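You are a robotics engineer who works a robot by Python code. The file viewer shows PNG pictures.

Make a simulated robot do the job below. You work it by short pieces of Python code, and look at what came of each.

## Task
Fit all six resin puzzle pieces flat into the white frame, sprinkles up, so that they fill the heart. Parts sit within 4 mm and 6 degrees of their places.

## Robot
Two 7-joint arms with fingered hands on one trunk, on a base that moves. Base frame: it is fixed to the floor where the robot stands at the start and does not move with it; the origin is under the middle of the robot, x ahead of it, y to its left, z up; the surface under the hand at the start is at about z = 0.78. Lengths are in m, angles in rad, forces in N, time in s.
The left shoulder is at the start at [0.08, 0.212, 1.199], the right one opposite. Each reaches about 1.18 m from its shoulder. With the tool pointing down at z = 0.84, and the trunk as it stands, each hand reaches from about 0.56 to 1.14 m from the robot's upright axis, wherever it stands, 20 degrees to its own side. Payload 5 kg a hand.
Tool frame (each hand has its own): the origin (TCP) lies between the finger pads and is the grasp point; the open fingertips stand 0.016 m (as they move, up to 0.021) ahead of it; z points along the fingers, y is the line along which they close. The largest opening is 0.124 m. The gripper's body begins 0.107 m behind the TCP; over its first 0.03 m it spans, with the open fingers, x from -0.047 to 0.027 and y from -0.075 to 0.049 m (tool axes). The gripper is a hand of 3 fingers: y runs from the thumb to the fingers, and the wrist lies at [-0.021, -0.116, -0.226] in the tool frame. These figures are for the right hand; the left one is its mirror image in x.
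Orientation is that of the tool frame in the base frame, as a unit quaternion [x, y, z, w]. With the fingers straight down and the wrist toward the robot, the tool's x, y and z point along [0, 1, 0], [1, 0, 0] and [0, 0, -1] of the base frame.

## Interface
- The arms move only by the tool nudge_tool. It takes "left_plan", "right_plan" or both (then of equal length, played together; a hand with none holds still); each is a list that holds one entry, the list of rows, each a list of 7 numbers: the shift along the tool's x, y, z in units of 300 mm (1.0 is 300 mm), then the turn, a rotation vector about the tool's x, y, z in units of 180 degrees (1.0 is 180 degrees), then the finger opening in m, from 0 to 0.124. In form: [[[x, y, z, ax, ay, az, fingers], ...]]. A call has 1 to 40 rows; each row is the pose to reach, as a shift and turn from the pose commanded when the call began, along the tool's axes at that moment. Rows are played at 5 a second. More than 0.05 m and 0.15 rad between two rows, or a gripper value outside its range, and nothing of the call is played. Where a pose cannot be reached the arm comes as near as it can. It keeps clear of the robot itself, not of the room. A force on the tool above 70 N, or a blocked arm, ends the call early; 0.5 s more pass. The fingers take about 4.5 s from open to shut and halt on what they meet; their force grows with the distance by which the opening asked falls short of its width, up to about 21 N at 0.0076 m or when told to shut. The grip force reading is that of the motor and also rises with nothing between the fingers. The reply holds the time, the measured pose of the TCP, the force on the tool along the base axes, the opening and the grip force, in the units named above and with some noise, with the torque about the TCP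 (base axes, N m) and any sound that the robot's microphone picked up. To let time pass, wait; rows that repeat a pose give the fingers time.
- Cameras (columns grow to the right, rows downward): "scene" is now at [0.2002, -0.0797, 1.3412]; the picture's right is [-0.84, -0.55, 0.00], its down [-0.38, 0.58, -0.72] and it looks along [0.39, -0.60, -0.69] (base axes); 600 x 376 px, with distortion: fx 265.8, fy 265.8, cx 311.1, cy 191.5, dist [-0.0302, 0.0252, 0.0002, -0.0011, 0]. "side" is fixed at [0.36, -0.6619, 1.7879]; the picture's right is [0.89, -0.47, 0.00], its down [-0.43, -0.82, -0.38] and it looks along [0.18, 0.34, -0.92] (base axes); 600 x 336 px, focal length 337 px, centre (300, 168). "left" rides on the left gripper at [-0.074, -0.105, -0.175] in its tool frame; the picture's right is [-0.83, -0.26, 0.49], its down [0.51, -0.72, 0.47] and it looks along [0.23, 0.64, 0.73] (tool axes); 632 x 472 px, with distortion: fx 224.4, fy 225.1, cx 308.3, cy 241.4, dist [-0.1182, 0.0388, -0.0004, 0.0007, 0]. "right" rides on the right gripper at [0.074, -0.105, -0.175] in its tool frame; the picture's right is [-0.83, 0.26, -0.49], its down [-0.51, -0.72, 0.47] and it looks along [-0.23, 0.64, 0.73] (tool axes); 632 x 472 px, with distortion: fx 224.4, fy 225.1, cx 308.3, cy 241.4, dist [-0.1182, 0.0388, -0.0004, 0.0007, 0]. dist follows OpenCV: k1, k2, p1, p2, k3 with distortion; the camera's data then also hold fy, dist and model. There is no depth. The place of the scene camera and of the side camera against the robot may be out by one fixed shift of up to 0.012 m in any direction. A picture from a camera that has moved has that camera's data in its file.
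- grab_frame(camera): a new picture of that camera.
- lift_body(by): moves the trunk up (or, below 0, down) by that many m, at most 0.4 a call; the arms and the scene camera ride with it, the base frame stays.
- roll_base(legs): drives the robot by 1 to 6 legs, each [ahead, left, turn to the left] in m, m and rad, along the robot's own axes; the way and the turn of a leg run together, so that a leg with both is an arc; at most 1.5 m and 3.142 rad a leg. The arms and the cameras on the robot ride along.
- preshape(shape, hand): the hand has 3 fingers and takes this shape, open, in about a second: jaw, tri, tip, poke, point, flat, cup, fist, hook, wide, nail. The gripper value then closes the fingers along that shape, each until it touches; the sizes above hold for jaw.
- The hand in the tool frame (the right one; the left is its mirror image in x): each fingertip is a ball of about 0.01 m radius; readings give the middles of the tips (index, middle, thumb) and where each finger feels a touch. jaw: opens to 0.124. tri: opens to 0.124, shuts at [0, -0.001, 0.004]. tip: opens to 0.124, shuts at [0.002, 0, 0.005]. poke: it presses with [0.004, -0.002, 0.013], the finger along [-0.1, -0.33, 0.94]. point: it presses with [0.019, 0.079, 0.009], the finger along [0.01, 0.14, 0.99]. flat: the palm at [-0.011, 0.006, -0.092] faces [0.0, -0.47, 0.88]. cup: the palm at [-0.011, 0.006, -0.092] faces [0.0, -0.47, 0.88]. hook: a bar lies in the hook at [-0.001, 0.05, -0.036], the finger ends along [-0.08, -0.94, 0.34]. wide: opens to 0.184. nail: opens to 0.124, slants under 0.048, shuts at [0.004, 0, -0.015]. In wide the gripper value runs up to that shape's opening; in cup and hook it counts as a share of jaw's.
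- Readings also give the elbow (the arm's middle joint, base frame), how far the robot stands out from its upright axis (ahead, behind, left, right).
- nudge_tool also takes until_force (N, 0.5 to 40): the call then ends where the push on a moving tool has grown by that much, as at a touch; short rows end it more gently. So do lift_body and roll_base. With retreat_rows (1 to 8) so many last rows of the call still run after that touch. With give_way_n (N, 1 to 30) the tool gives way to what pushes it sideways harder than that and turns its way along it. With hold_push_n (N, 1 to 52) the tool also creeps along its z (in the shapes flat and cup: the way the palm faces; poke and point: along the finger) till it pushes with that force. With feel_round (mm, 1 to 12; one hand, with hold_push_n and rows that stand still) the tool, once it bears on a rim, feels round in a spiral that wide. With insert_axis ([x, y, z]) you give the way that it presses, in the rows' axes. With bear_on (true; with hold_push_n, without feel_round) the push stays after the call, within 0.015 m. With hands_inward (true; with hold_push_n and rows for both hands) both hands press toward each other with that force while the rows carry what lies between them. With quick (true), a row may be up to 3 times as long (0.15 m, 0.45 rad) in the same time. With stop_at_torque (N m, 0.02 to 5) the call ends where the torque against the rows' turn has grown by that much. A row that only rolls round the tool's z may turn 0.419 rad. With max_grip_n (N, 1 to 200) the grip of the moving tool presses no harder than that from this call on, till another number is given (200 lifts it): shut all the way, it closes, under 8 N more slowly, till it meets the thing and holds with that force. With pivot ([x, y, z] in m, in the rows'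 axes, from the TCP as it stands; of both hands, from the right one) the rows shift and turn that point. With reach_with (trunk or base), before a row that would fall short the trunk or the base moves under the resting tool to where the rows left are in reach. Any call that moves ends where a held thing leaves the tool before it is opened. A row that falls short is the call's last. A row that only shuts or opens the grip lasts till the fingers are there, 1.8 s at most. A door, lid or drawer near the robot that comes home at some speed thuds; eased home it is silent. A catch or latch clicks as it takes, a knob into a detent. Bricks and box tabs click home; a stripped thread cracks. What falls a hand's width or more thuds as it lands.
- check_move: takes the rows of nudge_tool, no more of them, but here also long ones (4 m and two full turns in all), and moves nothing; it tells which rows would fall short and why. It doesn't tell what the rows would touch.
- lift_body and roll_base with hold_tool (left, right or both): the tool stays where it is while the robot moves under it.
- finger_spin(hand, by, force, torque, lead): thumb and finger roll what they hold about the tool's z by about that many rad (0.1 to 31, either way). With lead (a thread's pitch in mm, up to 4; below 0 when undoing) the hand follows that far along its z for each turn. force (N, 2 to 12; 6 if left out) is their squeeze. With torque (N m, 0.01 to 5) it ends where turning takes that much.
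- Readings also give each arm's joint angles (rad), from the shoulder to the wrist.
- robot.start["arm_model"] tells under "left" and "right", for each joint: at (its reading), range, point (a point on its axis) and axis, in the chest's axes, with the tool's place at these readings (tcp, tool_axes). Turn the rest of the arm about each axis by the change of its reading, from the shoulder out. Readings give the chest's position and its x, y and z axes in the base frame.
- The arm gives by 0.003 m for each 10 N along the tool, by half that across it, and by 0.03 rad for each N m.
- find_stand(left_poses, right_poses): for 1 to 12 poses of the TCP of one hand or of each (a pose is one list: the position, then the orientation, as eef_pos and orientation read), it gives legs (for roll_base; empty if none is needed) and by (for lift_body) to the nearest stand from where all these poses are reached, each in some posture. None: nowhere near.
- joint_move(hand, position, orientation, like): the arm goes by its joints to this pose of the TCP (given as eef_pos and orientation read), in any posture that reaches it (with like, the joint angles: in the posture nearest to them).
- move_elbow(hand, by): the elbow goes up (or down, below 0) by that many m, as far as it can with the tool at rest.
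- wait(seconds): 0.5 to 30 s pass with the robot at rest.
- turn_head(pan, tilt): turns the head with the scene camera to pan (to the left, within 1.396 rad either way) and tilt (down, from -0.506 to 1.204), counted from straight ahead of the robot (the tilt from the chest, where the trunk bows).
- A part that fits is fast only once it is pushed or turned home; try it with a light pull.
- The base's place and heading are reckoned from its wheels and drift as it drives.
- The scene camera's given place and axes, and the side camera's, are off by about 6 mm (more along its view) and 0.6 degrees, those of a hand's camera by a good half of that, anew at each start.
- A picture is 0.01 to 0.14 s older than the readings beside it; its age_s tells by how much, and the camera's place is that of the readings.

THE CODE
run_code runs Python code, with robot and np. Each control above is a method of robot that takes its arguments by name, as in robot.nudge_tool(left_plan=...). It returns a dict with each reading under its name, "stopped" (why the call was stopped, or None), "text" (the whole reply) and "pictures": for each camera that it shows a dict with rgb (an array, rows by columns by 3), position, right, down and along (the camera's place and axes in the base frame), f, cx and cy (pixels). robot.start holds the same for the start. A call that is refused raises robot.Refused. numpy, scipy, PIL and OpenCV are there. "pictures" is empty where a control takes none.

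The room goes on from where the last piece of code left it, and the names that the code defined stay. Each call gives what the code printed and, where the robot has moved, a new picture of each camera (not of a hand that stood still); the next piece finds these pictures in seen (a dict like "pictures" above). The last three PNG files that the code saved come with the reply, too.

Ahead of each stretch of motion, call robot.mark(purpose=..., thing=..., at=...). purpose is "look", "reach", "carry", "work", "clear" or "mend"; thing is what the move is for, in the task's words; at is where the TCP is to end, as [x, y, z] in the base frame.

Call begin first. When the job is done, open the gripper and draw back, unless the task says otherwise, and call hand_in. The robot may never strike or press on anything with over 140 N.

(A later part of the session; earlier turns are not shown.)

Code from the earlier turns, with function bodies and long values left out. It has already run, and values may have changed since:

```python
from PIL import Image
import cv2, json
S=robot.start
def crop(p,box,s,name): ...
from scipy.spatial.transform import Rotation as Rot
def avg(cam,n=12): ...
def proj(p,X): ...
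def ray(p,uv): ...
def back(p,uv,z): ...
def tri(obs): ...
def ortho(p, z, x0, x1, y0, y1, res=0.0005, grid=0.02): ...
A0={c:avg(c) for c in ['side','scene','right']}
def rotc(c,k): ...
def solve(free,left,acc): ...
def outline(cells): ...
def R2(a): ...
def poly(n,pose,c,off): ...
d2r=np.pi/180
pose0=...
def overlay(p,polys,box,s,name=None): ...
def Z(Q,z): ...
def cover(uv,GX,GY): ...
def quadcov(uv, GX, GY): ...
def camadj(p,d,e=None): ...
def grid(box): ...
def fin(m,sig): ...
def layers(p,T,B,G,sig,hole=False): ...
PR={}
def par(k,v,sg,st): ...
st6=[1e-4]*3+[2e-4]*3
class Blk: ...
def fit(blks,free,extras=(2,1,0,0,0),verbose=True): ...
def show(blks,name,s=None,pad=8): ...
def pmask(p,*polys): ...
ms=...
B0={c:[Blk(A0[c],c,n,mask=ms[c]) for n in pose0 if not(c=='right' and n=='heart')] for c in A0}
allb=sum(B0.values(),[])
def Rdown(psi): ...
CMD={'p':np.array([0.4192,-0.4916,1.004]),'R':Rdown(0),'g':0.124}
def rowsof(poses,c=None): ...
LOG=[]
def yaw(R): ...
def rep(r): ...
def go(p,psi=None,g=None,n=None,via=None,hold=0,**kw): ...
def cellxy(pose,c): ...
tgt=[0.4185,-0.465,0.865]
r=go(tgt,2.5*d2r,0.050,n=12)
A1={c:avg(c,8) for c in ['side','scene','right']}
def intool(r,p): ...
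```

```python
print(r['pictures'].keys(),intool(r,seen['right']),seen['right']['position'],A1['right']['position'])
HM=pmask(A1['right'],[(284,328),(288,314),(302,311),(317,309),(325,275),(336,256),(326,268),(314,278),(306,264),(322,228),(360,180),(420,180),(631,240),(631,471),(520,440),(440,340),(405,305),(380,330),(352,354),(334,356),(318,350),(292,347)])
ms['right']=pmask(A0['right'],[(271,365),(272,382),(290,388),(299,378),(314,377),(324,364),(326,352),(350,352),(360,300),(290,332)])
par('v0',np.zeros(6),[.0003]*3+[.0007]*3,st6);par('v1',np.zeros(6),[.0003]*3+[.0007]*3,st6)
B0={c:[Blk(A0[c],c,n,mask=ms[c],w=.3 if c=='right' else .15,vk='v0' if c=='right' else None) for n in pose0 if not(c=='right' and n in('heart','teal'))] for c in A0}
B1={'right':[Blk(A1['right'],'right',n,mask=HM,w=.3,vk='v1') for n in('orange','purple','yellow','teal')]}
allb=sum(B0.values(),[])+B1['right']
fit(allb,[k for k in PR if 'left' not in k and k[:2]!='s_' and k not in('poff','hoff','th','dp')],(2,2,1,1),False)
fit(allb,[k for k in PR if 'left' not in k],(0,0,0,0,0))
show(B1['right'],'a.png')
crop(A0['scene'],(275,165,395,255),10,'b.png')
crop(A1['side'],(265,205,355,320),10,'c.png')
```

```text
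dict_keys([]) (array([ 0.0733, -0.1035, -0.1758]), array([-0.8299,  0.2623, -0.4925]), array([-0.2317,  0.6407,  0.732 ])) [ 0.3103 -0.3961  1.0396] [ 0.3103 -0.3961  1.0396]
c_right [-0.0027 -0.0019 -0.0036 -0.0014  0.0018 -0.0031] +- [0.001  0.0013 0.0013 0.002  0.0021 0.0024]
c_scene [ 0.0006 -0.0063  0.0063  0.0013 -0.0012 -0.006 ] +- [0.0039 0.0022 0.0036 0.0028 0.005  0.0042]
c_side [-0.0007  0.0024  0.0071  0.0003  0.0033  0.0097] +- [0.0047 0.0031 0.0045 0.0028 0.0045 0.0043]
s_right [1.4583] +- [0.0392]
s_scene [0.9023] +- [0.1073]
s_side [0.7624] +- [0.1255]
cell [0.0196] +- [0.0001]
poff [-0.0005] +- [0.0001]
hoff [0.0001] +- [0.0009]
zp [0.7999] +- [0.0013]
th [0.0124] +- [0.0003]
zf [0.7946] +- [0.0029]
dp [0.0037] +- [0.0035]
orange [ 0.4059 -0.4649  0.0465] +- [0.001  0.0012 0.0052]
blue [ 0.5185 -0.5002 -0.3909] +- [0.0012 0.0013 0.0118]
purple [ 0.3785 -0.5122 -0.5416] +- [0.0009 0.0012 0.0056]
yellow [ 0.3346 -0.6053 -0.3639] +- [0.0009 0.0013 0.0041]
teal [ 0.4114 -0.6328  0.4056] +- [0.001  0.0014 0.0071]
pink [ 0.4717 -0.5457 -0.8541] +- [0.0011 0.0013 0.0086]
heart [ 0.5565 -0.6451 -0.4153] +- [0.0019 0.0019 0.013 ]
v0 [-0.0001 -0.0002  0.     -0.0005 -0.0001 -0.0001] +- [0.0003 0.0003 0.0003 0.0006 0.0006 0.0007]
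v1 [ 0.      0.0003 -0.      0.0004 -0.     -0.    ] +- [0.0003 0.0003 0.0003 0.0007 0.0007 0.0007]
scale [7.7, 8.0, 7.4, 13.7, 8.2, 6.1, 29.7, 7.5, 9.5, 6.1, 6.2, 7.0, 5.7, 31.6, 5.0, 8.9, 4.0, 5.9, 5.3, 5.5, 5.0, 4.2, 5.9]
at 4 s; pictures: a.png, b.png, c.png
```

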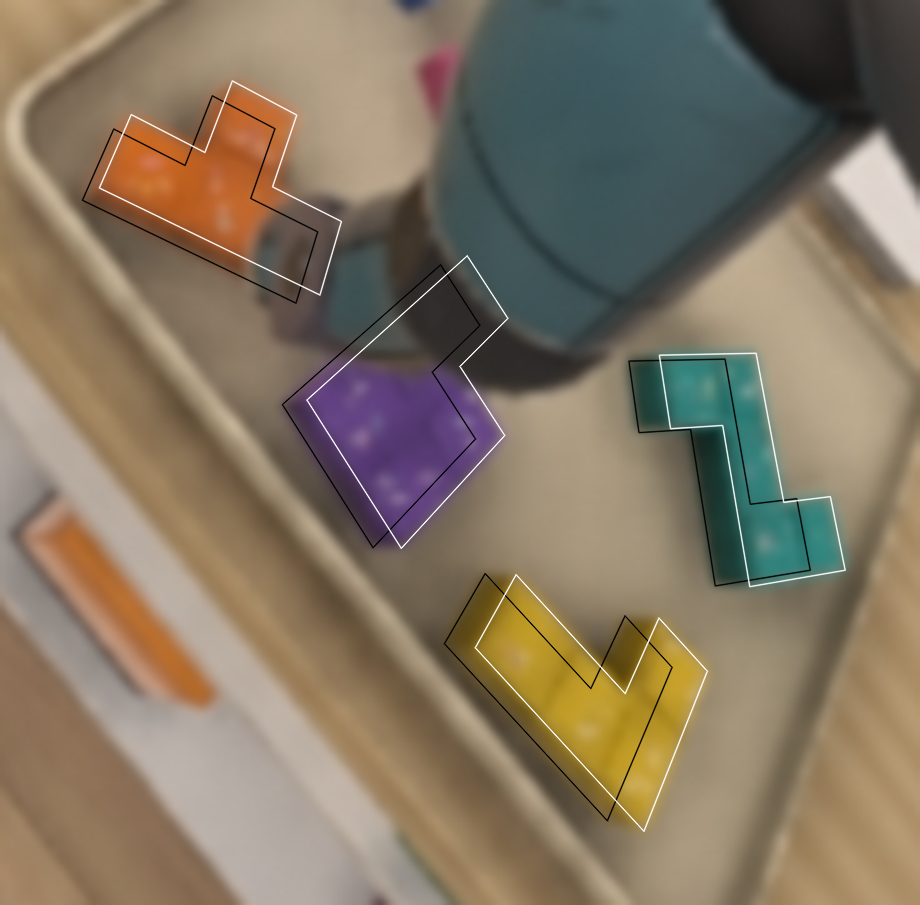

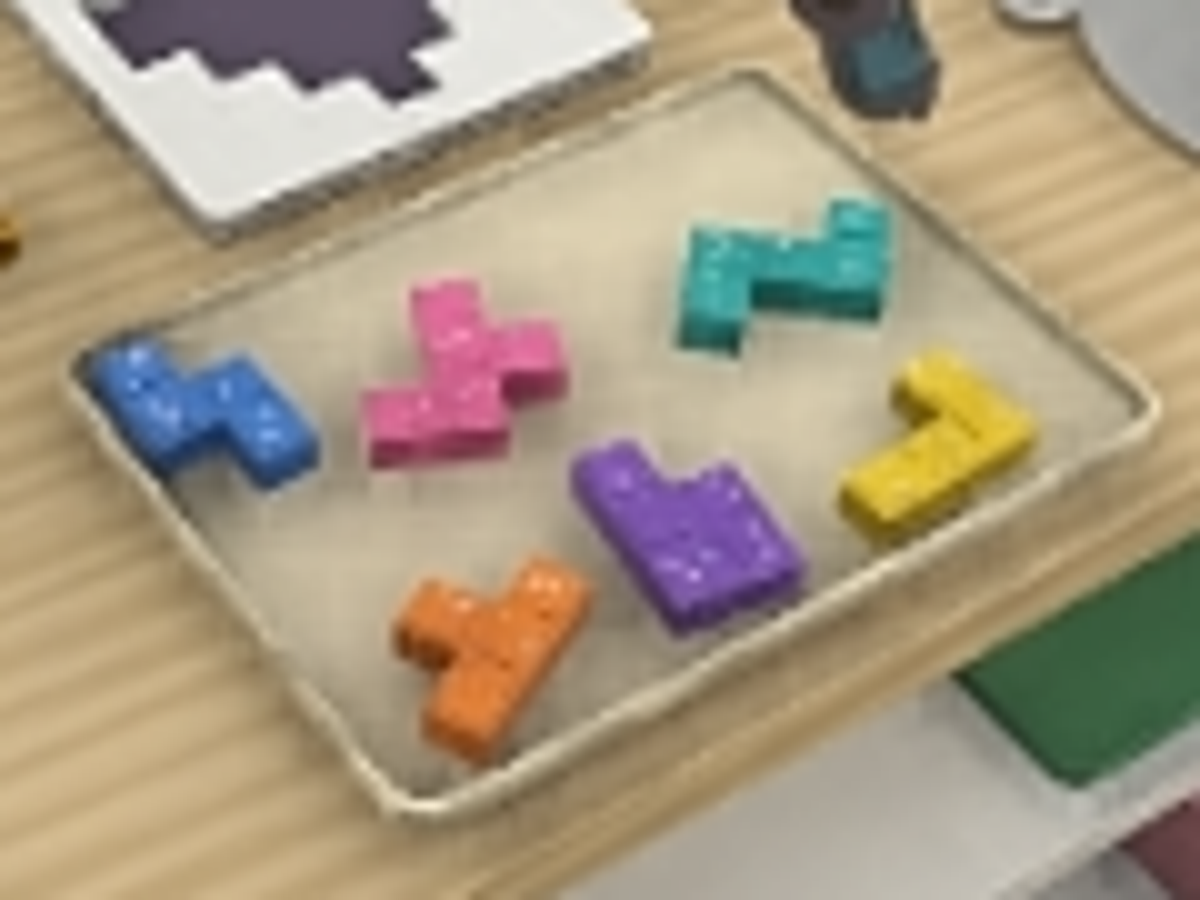

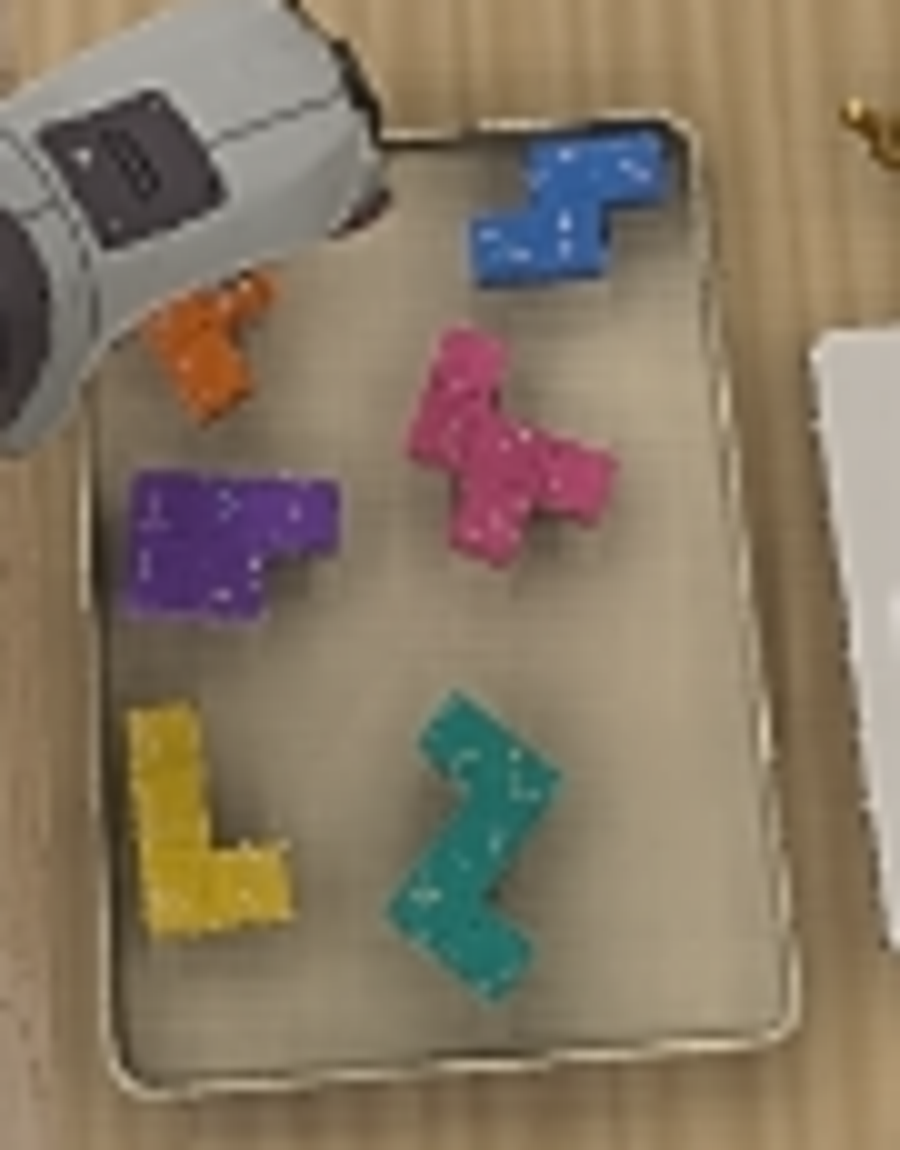

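```python
def cam(A,c): return camadj(A[c],PR['c_'+c])
print(tri([(cam(A0,'scene'),(314.5,245.2)),(cam(A0,'right'),(201,316.5)),(cam(A1,'right'),(238.3,299.5))]))
print(tri([(cam(A0,'scene'),(390.2,205.5)),(cam(A0,'right'),(303.5,436)),(cam(A0,'side'),(277.3,313))]))
print(tri([(cam(A0,'scene'),(281.7,201.7)),(cam(A0,'side'),(333,216.8))]))
CT=np.array([0.0738,-0.1046,-0.175]);_r=np.array([-0.8302,0.2621,-0.4920]);_a=np.array([-0.2316,0.6406,0.7321]);CR=np.c_[_r,np.cross(_a,_r),_a]
def toolpose(p):
    R=np.c_[p['right'],p['down'],p['along']]@CR.T;u,_,vt=np.linalg.svd(R);R=u@vt;return p['position']-R@CT,R
def ball(c,X,rad=.01):
    v=X-c['position'];v/=np.linalg.norm(v);a=np.cross(v,[0,0,1.]);a/=np.linalg.norm(a);b=np.cross(v,a);t=np.linspace(0,2*np.pi,32)[:,None]
    return X+rad*(np.cos(t)*a+np.sin(t)*b)
def tipsw(A,r):
    p,R=toolpose(A['right']);return np.array(r['right_fingertips'])@R.T+p
ims=[]
for A,rr,bx,bs in((A0,S,(260,215,360,395),(290,110,380,200)),(A1,r,(260,215,360,395),(280,150,370,240))):
    c=cam(A,'right');a=overlay(c,[(ball(c,X),(0,255,0)) for X in tipsw(A,rr)],bx,6)
    c=cam(A,'scene');b=overlay(c,[(ball(c,X),(0,255,0)) for X in tipsw(A,rr)],bs,8);ims.append((a,b))
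Image.fromarray(np.hstack([i[0] for i in ims])).save('a.png');Image.fromarray(np.hstack([i[1] for i in ims])).save('b.png')
Image.fromarray(ortho(cam(A1,'right'),0.80,0.28,0.52,-0.68,-0.40,0.0003,0.02)).save('c.png')
```

```text
(array([ 0.40344606, -0.41331762,  0.78954004]), [array([1.06, 0.54]), array([ 0.97, -0.63]), array([-0.39, -1.68])])
(array([ 0.29944325, -0.64131552,  0.7925951 ]), [array([-0.44,  0.24]), array([0.74, 0.57]), array([-0.2 , -0.02])])
(array([ 0.56580331, -0.4847464 ,  0.7922171 ]), [array([-0.31, -0.09]), array([-0.17,  0.26])])
at 4 s; pictures: a.png, b.png, c.png
```

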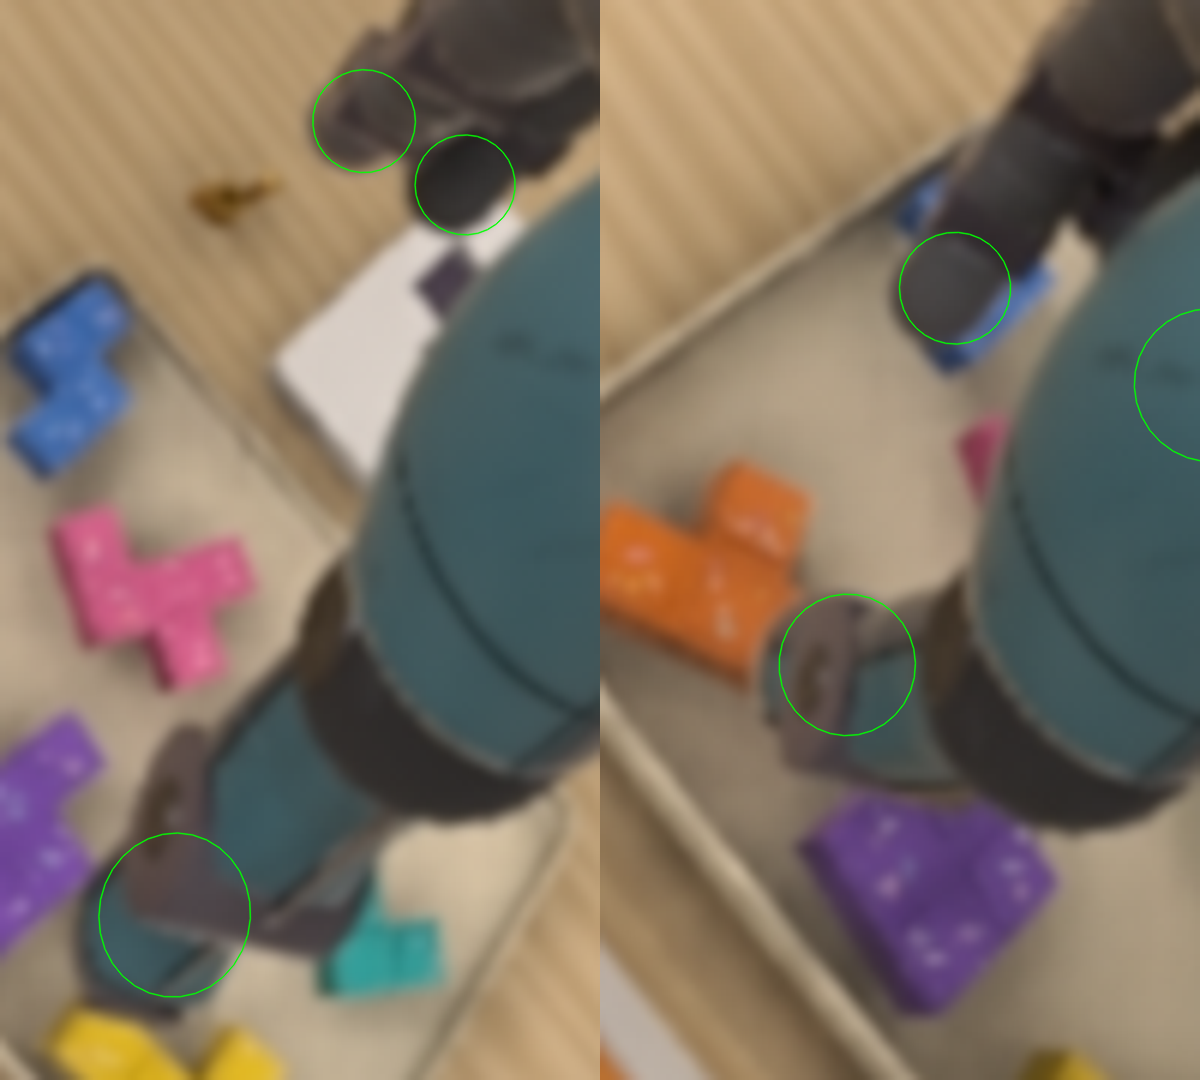

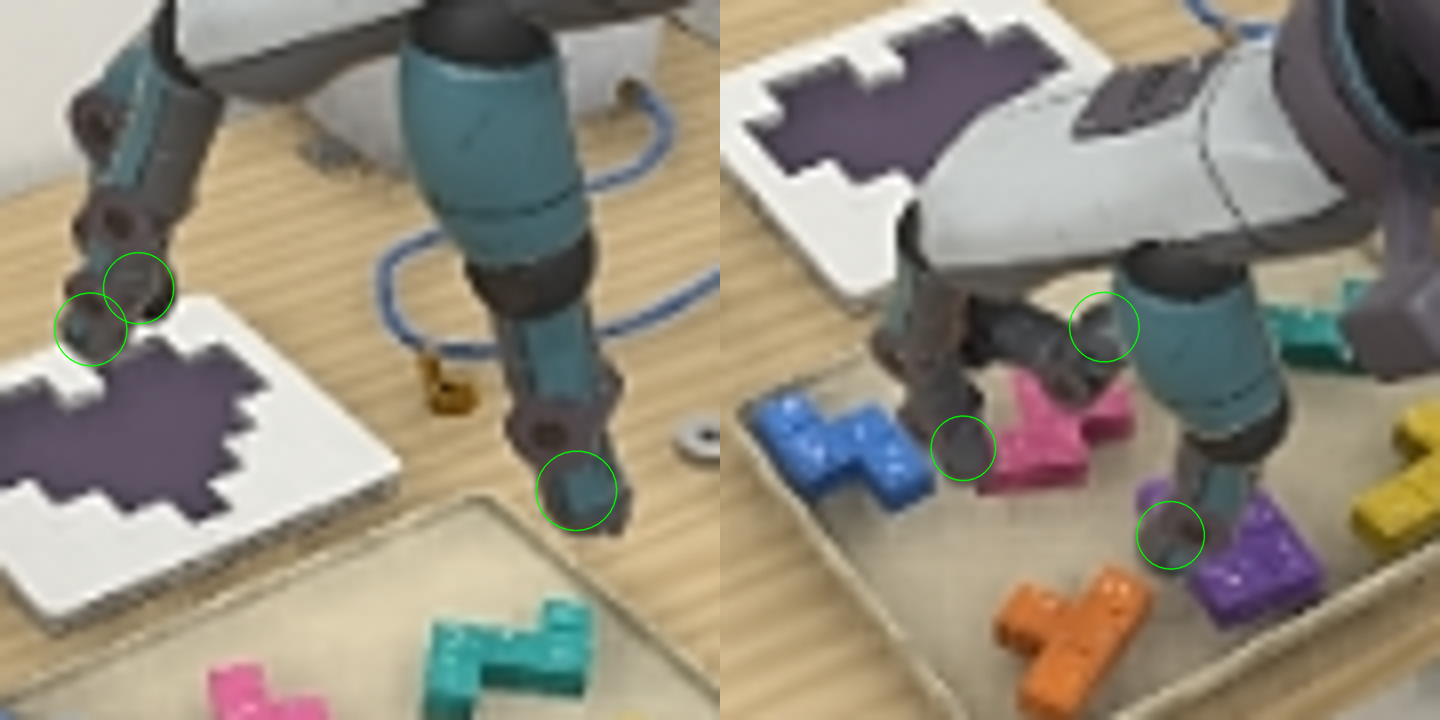

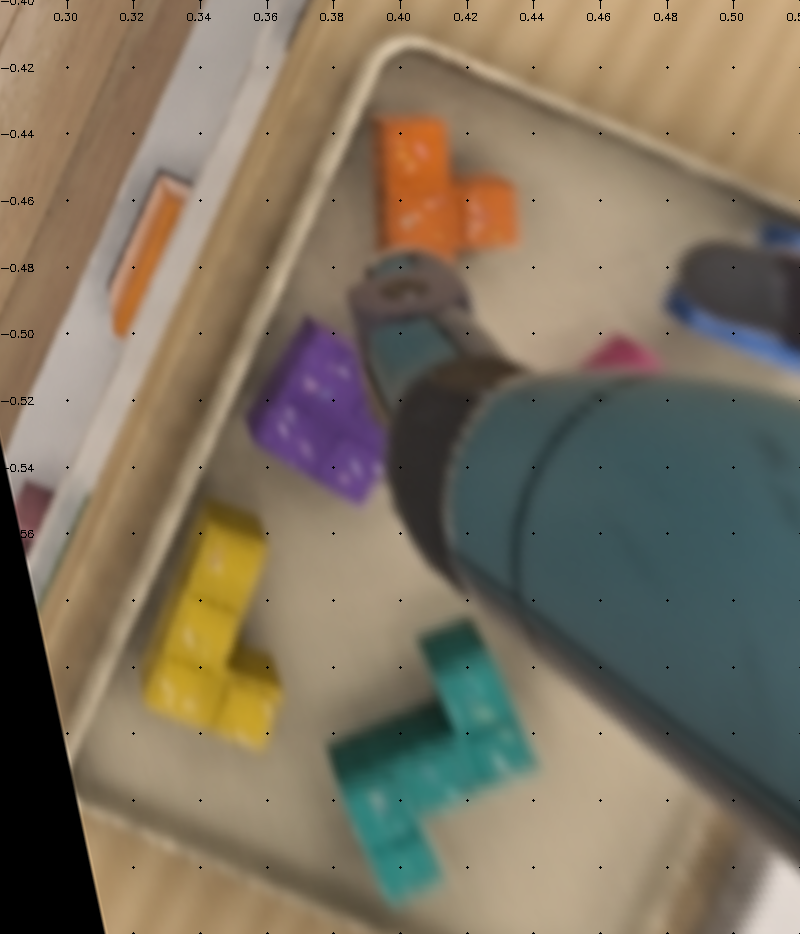

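```python
def cellxy(pose,c): return np.array(pose[:2])+R2(pose[2])@np.array(c,float)*PR['cell'][0]
xy=cellxy(PR['orange'],(0.58,-0.22))
r=go([*xy,0.816],2.7*d2r,0.050,n=5)
A2={c:avg(c,8) for c in ['side','scene','right']};r2=r
print(toolpose(A2['right']),CMD['p'])
c=cam(A2,'right');overlay(c,[(ball(c,X),(0,255,0)) for X in tipsw(A2,r)]+[(Z(poly('orange',PR['orange'],PR['cell'][0],-.0005),PR['zp'][0]),(255,255,255))],(250,240,370,360),8,'a.png')
c=cam(A2,'scene');overlay(c,[(ball(c,X),(0,255,0)) for X in tipsw(A2,r)],(295,195,360,255),14,'b.png')
```

```text
t 5.2 stop None pos [0.4165, -0.468, 0.8163] yaw 2.43 z [ 0.0043 -0.0013 -1.    ] F [0.2, -0.1, 0.2] w 0.0509 gf 0.0 tips [[0.0005, 0.0351, 0.0049], [-0.0129, -0.0039, -0.0555], [0.0006, -0.0368, 0.0026]] {"right joints allow a turn about the tool's z of": [0.349, -4.887]}
(array([ 0.41802809, -0.4679396 ,  0.81570387]), array([[-0.04170435,  0.99912099,  0.00424147],
       [ 0.99912741,  0.04171353, -0.00209849],
       [-0.00227357,  0.00415025, -0.9999888 ]])) [ 0.41742513 -0.46864206  0.816     ]
at 5 s; pictures: scene, right, side, a.png, b.png
```

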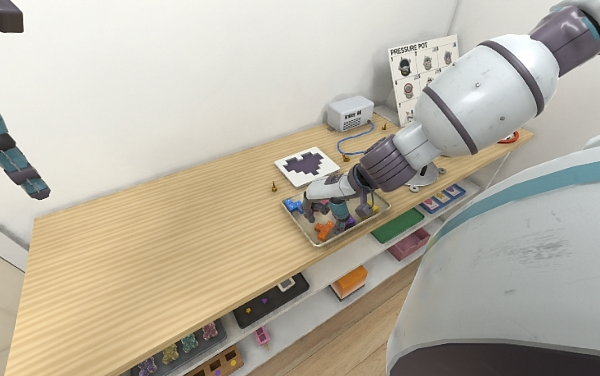

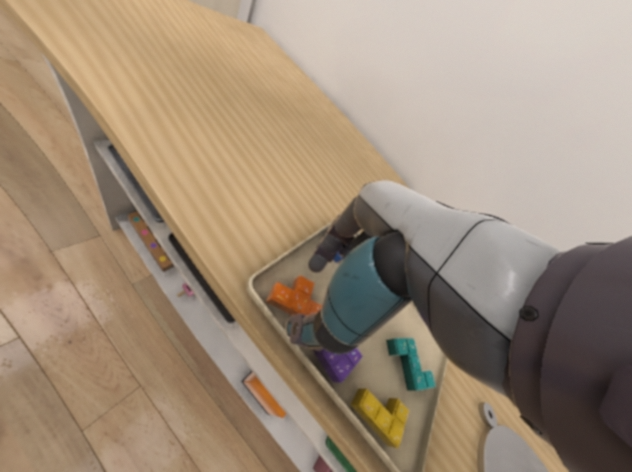

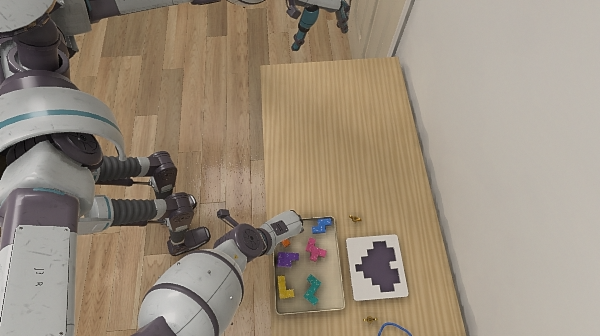

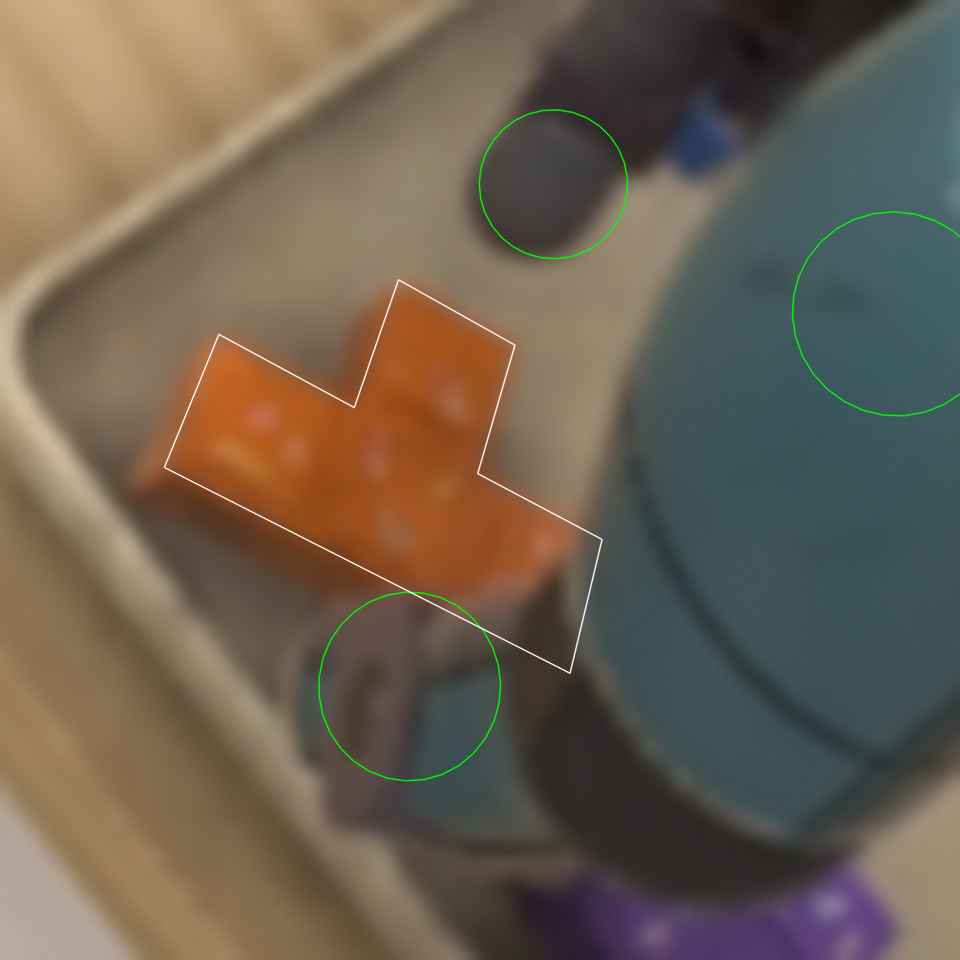

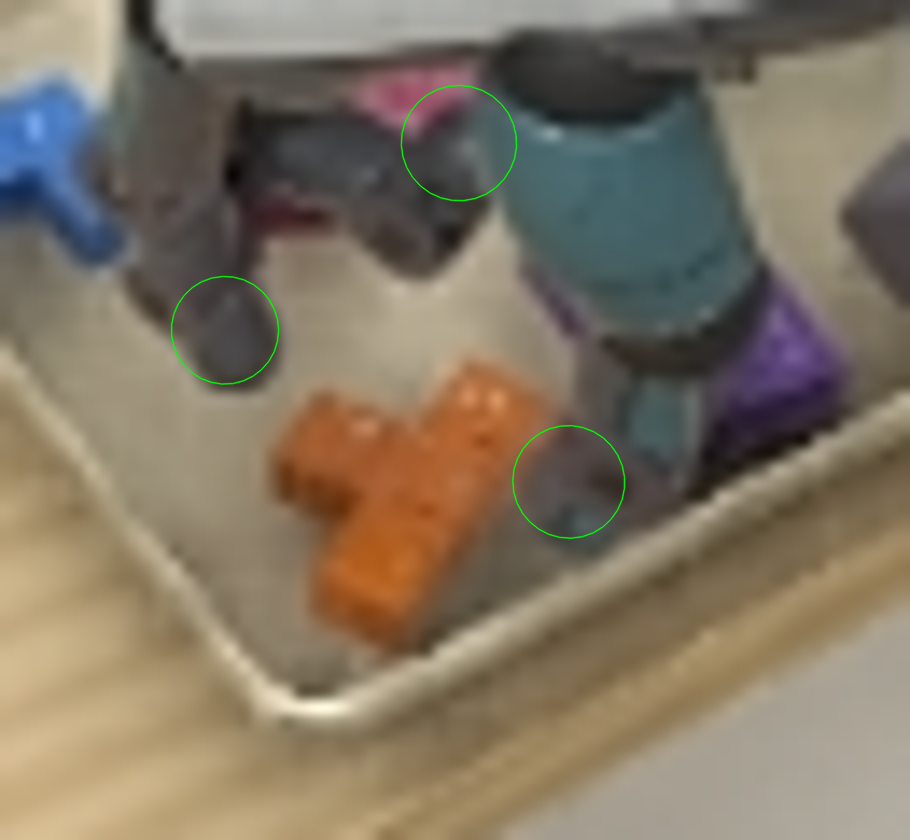

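```python
par('v2',np.zeros(6),[.0003]*3+[.0007]*3,st6)
B2={'right':[Blk(A2['right'],'right',n,mask=HM,w=.3,vk='v2') for n in('orange','purple','yellow','teal')],'scene':[Blk(A2['scene'],'scene','heart',w=.3)]}
allb=sum(B0.values(),[])+B1['right']+B2['right']+B2['scene']
fit(allb,[k for k in PR if 'left' not in k],(1,0,0,0,0))
print(cellxy(PR['orange'],(0.58,-0.22)))
show(B2['right'],'a.png');show(B2['scene'],'b.png')
```

```text
c_right [-0.002  -0.0021 -0.0052 -0.0012  0.0029 -0.0032] +- [0.0008 0.0012 0.0011 0.0018 0.0019 0.0022]
c_scene [ 0.0014 -0.0058  0.0058  0.0035 -0.0015 -0.0057] +- [0.0035 0.0016 0.0033 0.002  0.0045 0.004 ]
c_side [-0.0013  0.0032  0.0047  0.0011  0.0039  0.009 ] +- [0.0045 0.0029 0.0043 0.0026 0.0043 0.0042]
s_right [1.4654] +- [0.0349]
s_scene [0.733] +- [0.1019]
s_side [0.707] +- [0.1323]
cell [0.0197] +- [0.0001]
poff [-0.0006] +- [0.0001]
hoff [0.] +- [0.0006]
zp [0.8012] +- [0.0009]
th [0.0122] +- [0.0002]
zf [0.7961] +- [0.0018]
dp [0.003] +- [0.0022]
orange [ 0.4056 -0.4653  0.0418] +- [0.001  0.001  0.0047]
blue [ 0.5184 -0.5008 -0.3927] +- [0.0012 0.0012 0.0128]
purple [ 0.3782 -0.5128 -0.5433] +- [0.0009 0.001  0.0055]
yellow [ 0.3343 -0.6059 -0.3631] +- [0.0009 0.0011 0.0036]
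teal [ 0.4112 -0.6337  0.4033] +- [0.001  0.0012 0.0053]
pink [ 0.4716 -0.5463 -0.8538] +- [0.001  0.0011 0.0081]
heart [ 0.5561 -0.6456 -0.4158] +- [0.0016 0.0016 0.0089]
v0 [-0.0001 -0.0002  0.     -0.0006 -0.      0.    ] +- [0.0003 0.0003 0.0003 0.0006 0.0006 0.0007]
v1 [ 0.0001  0.0003 -0.0001  0.0005 -0.0004  0.0001] +- [0.0002 0.0002 0.0002 0.0006 0.0006 0.0006]
v2 [-0.0001  0.      0.0001  0.0001  0.0002 -0.0002] +- [0.0002 0.0002 0.0003 0.0006 0.0006 0.0006]
scale [9.1, 10.1, 8.1, 14.3, 8.6, 6.6, 26.4, 6.7, 9.3, 7.2, 8.2, 7.6, 6.2, 27.0, 5.4, 9.8, 4.0, 7.1, 5.1, 6.5, 5.7, 4.4, 5.3, 5.3, 6.5, 5.2, 6.4, 27.6]
[ 0.41713944 -0.46911354]
at 5 s; pictures: a.png, b.png
```

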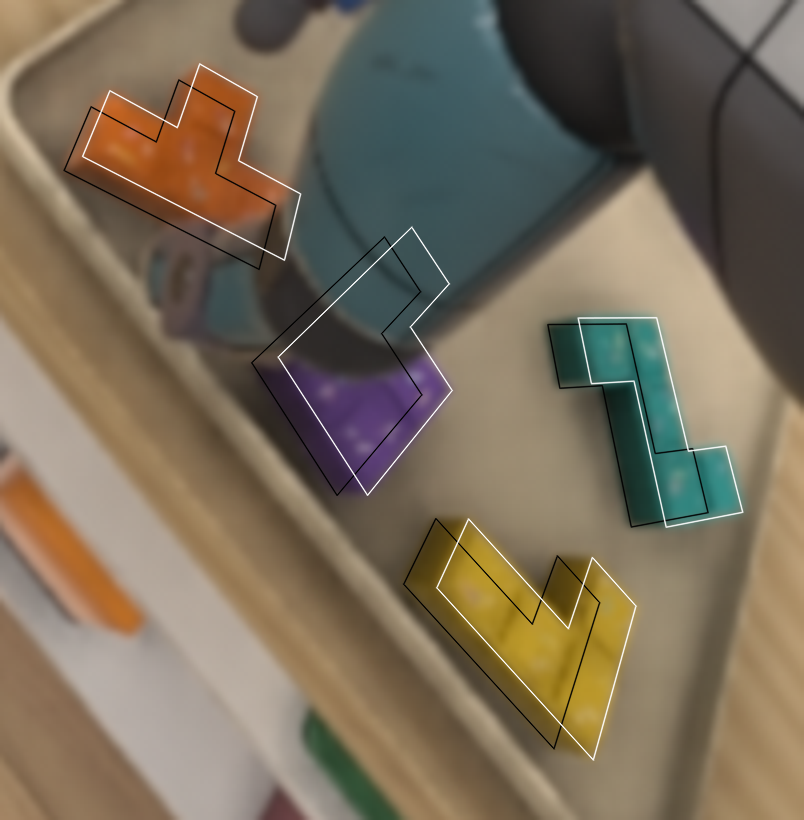

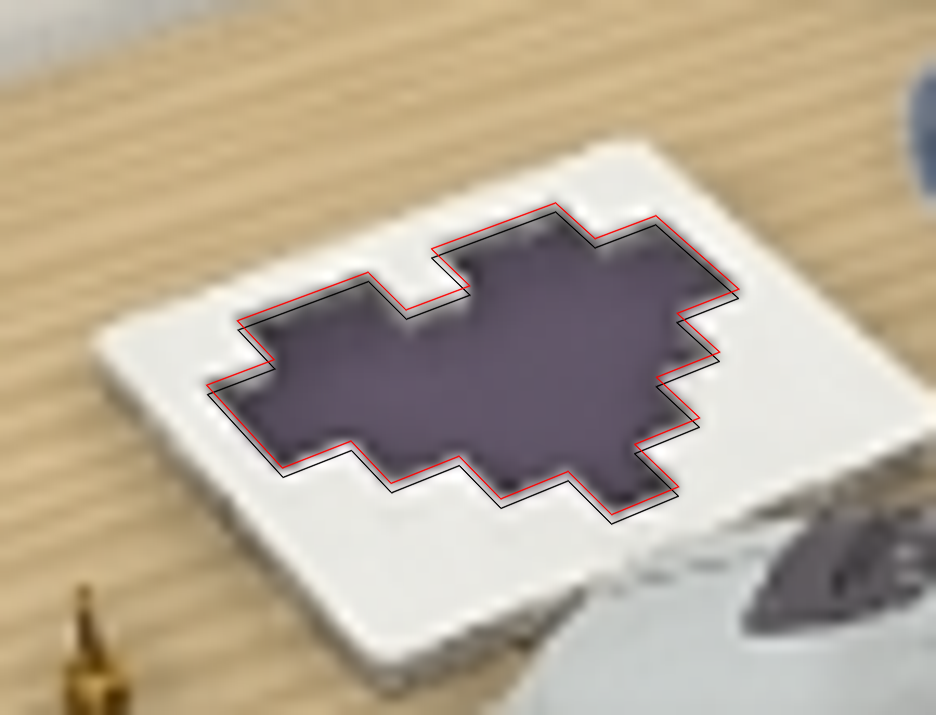

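```python
def path(pts,psi=None,**kw):
    psi=CMD['psi'] if psi is None else psi
    poses=[(np.array(q[:3],float),Rdown(psi),q[3]) for q in pts]
    r=robot.nudge_tool(right_plan=[rowsof(poses)],**kw)
    CMD.update(p=poses[-1][0],psi=psi,R=Rdown(psi),g=pts[-1][3])
    if r['stopped']:CMD['p']=toolpose(robot.grab_frame(camera='right')['pictures']['right'])[0]
    return rep(r)
def now():
    p,R=toolpose(robot.grab_frame(camera='right')['pictures']['right']);print('tool',np.round(p,4),'yaw %.2f'%(yaw(R)/d2r),'z',np.round(R[:,2],4),'cmd',np.round(CMD['p'],4),'%.2f'%(CMD['psi']/d2r));return p,R
a=cellxy(PR['orange'],(0.52,-0.22));b=cellxy(PR['orange'],(0.64,-0.22))
pts=[(*a,0.813,.043),(*a,0.810,.043),(*(a+b)/2,0.8085,.043),(*b,0.807,.043)]+[(*b,z,.043) for z in np.arange(0.806,0.7985,-0.001)]
r=path(pts,until_force=2);print(r['text'][:300]);now()
A3={c:avg(c,6) for c in ['side','scene','right']}
c=cam(A3,'right');overlay(c,[(ball(c,X),(0,255,0)) for X in tipsw(A3,r)]+[(Z(poly('orange',PR['orange'],PR['cell'][0],-.0005),PR['zp'][0]),(255,255,255))],(250,240,370,360),8,'a.png')
c=cam(A3,'scene');overlay(c,[(ball(c,X),(0,255,0)) for X in tipsw(A3,r)],(295,195,360,255),14,'b.png')
```

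```text
t 6.9 stop stopped in row 6 (right hand): the force on the tool changed by as much as was asked; the commanded pose now lies on the row's line, as far along as the tool got pos [0.4183, -0.4683, 0.8072] yaw 2.43 z [ 0.0043 -0.0013 -1.    ] F [1.2, 0.2, 0.4] w 0.0432 gf 0.1 tips [[0.0004, 0.0306, 0.0051], [-0.0127, -0.0033, -0.0571], [-0.0002, -0.0319, 0.0036]] {'right_touch': [None, None, [0.0038, -0.038, 0.0133]], "right joints allow a turn about the tool's z of": [0.524, -5.061], 'stopped in row 6 (right hand)': "the force on the tool changed by as much as was asked; the commanded pose now lies on the row's line, as far along as the tool got"}
clock: 6.9
left_eef_pos: [0.7235, -0.1026, 1.0965]
left_orientation: [0.707, 0.707, 0.0, 0.0]
left_wrist_force: [-0.4, 0.5, -0.2]
left_wrist_torque: [-0.01, -0.03, -0.02]
left_width: 0.1236
left_gripper_force: 0.0
left_shape: jaw
left_fingertips: [[-0.0083, 0.0715, 0.0041], [0.0163, 0.0731, 0.0054],
tool [ 0.4185 -0.4681  0.8078] yaw 2.34 z [ 0.0026 -0.0014 -1.    ] cmd [ 0.4185 -0.4681  0.8078] 2.70
at 7 s; pictures: scene, right, side, a.png, b.png
```

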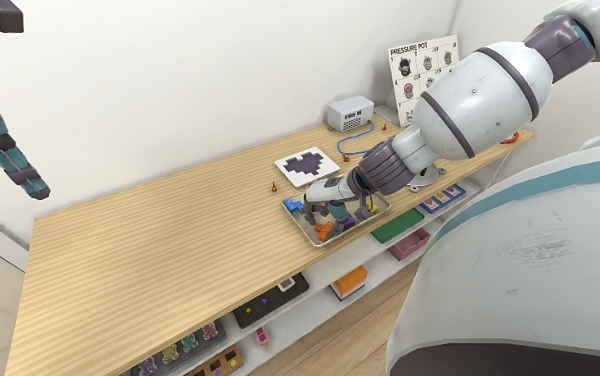

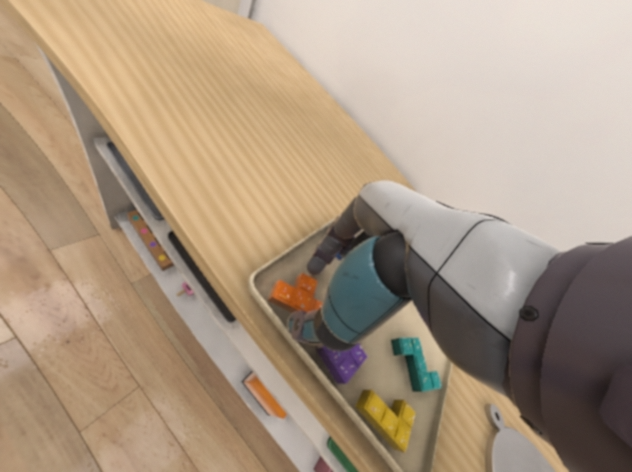

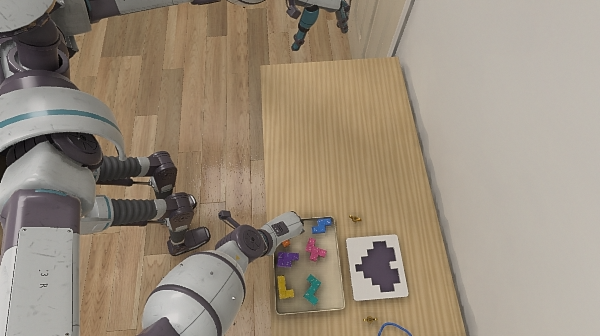

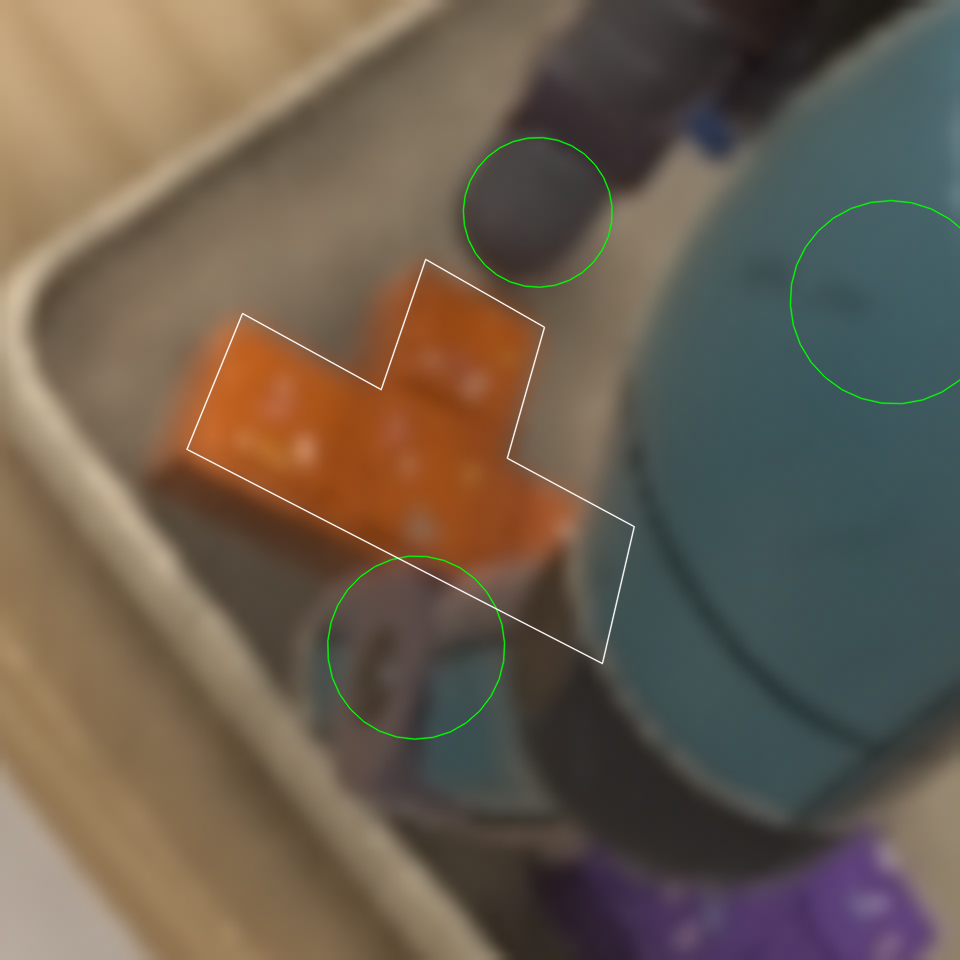

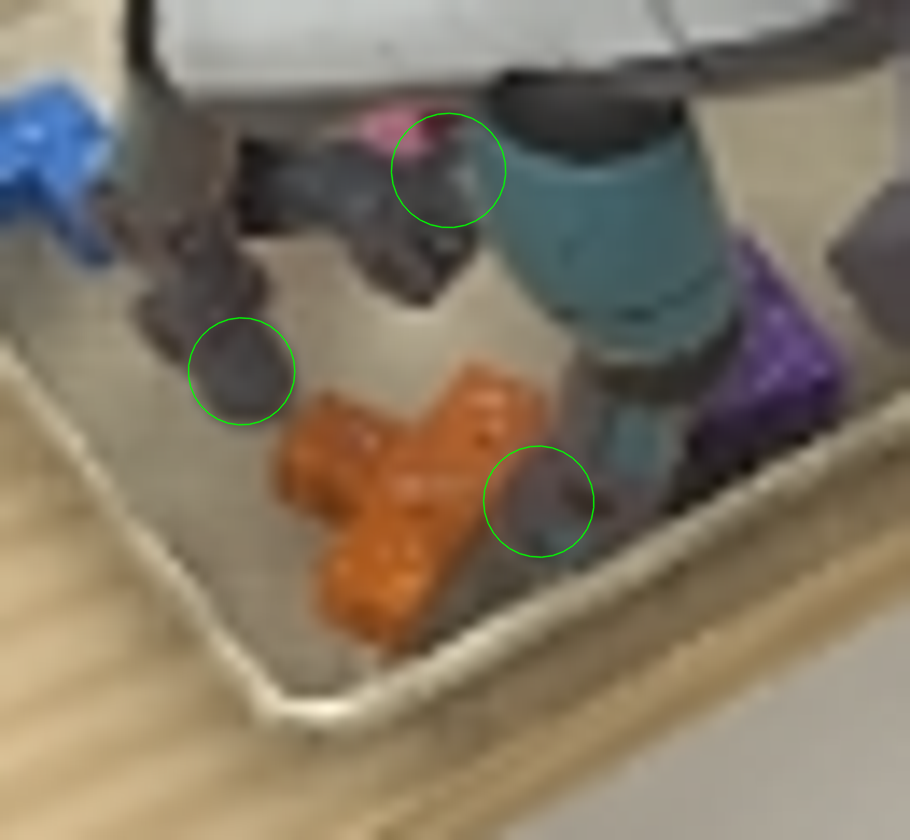

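```python
CMD['p']=np.array([*b,0.8075])
b2=b+np.array([0.003,0.0003])
r=path([(*(b+b2)/2,0.8072,.043),(*b2,0.8062,.043),(*b2,0.805,.043)],until_force=2.5);now()
r=path([(*CMD['p'],0.0)],max_grip_n=6);now()
A3={c:avg(c,6) for c in ['side','scene','right']}
c=cam(A3,'right');overlay(c,[(ball(c,X),(0,255,0)) for X in tipsw(A3,r)]+[(Z(poly('orange',PR['orange'],PR['cell'][0],-.0005),PR['zp'][0]),(255,255,255))],(250,240,370,360),8,'a.png')
c=cam(A3,'scene');overlay(c,[(ball(c,X),(0,255,0)) for X in tipsw(A3,r)],(295,195,360,255),14,'b.png')
```

```text
t 8.0 stop None pos [0.4211, -0.4688, 0.8059] yaw 2.43 z [ 0.0029 -0.0028 -1.    ] F [1.4, 0.2, 1.7] w 0.0426 gf 0.1 tips [[0.0004, 0.0306, 0.0051], [-0.0127, -0.0033, -0.0571], [-0.0006, -0.0331, 0.0042]] {'right_touch': [None, None, [0.0048, -0.0417, 0.0112]], "right joints allow a turn about the tool's z of": [0.698, -5.236]}
tool [ 0.4208 -0.4697  0.8058] yaw 2.44 z [ 0.0029 -0.0021 -1.    ] cmd [ 0.4213 -0.4688  0.805 ] 2.70
t 9.3 stop None pos [0.4212, -0.4687, 0.8056] yaw 2.43 z [ 0.0043 -0.0013 -1.    ] F [0.2, -0.5, -0.5] w 0.0373 gf 5.9 tips [[0.0014, 0.027, 0.0058], [-0.0128, -0.0049, -0.0642], [0.0, -0.0279, 0.0031]] {'left_mean force': [-0.27, -0.1, -0.27], 'right_mean force': [0.01, -0.07, 0.34], 'right_touch': [[0.0018, 0.0194, 0.006], None, [-0.0004, -0.0194, 0.0054]], "right joints allow a turn about the tool's z of": [0.698, -5.236]}
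tool [ 0.4209 -0.4695  0.8055] yaw 2.41 z [ 0.0039 -0.0018 -1.    ] cmd [ 0.4213 -0.4688  0.805 ] 2.70
at 9 s; pictures: scene, right, side, a.png, b.png
```

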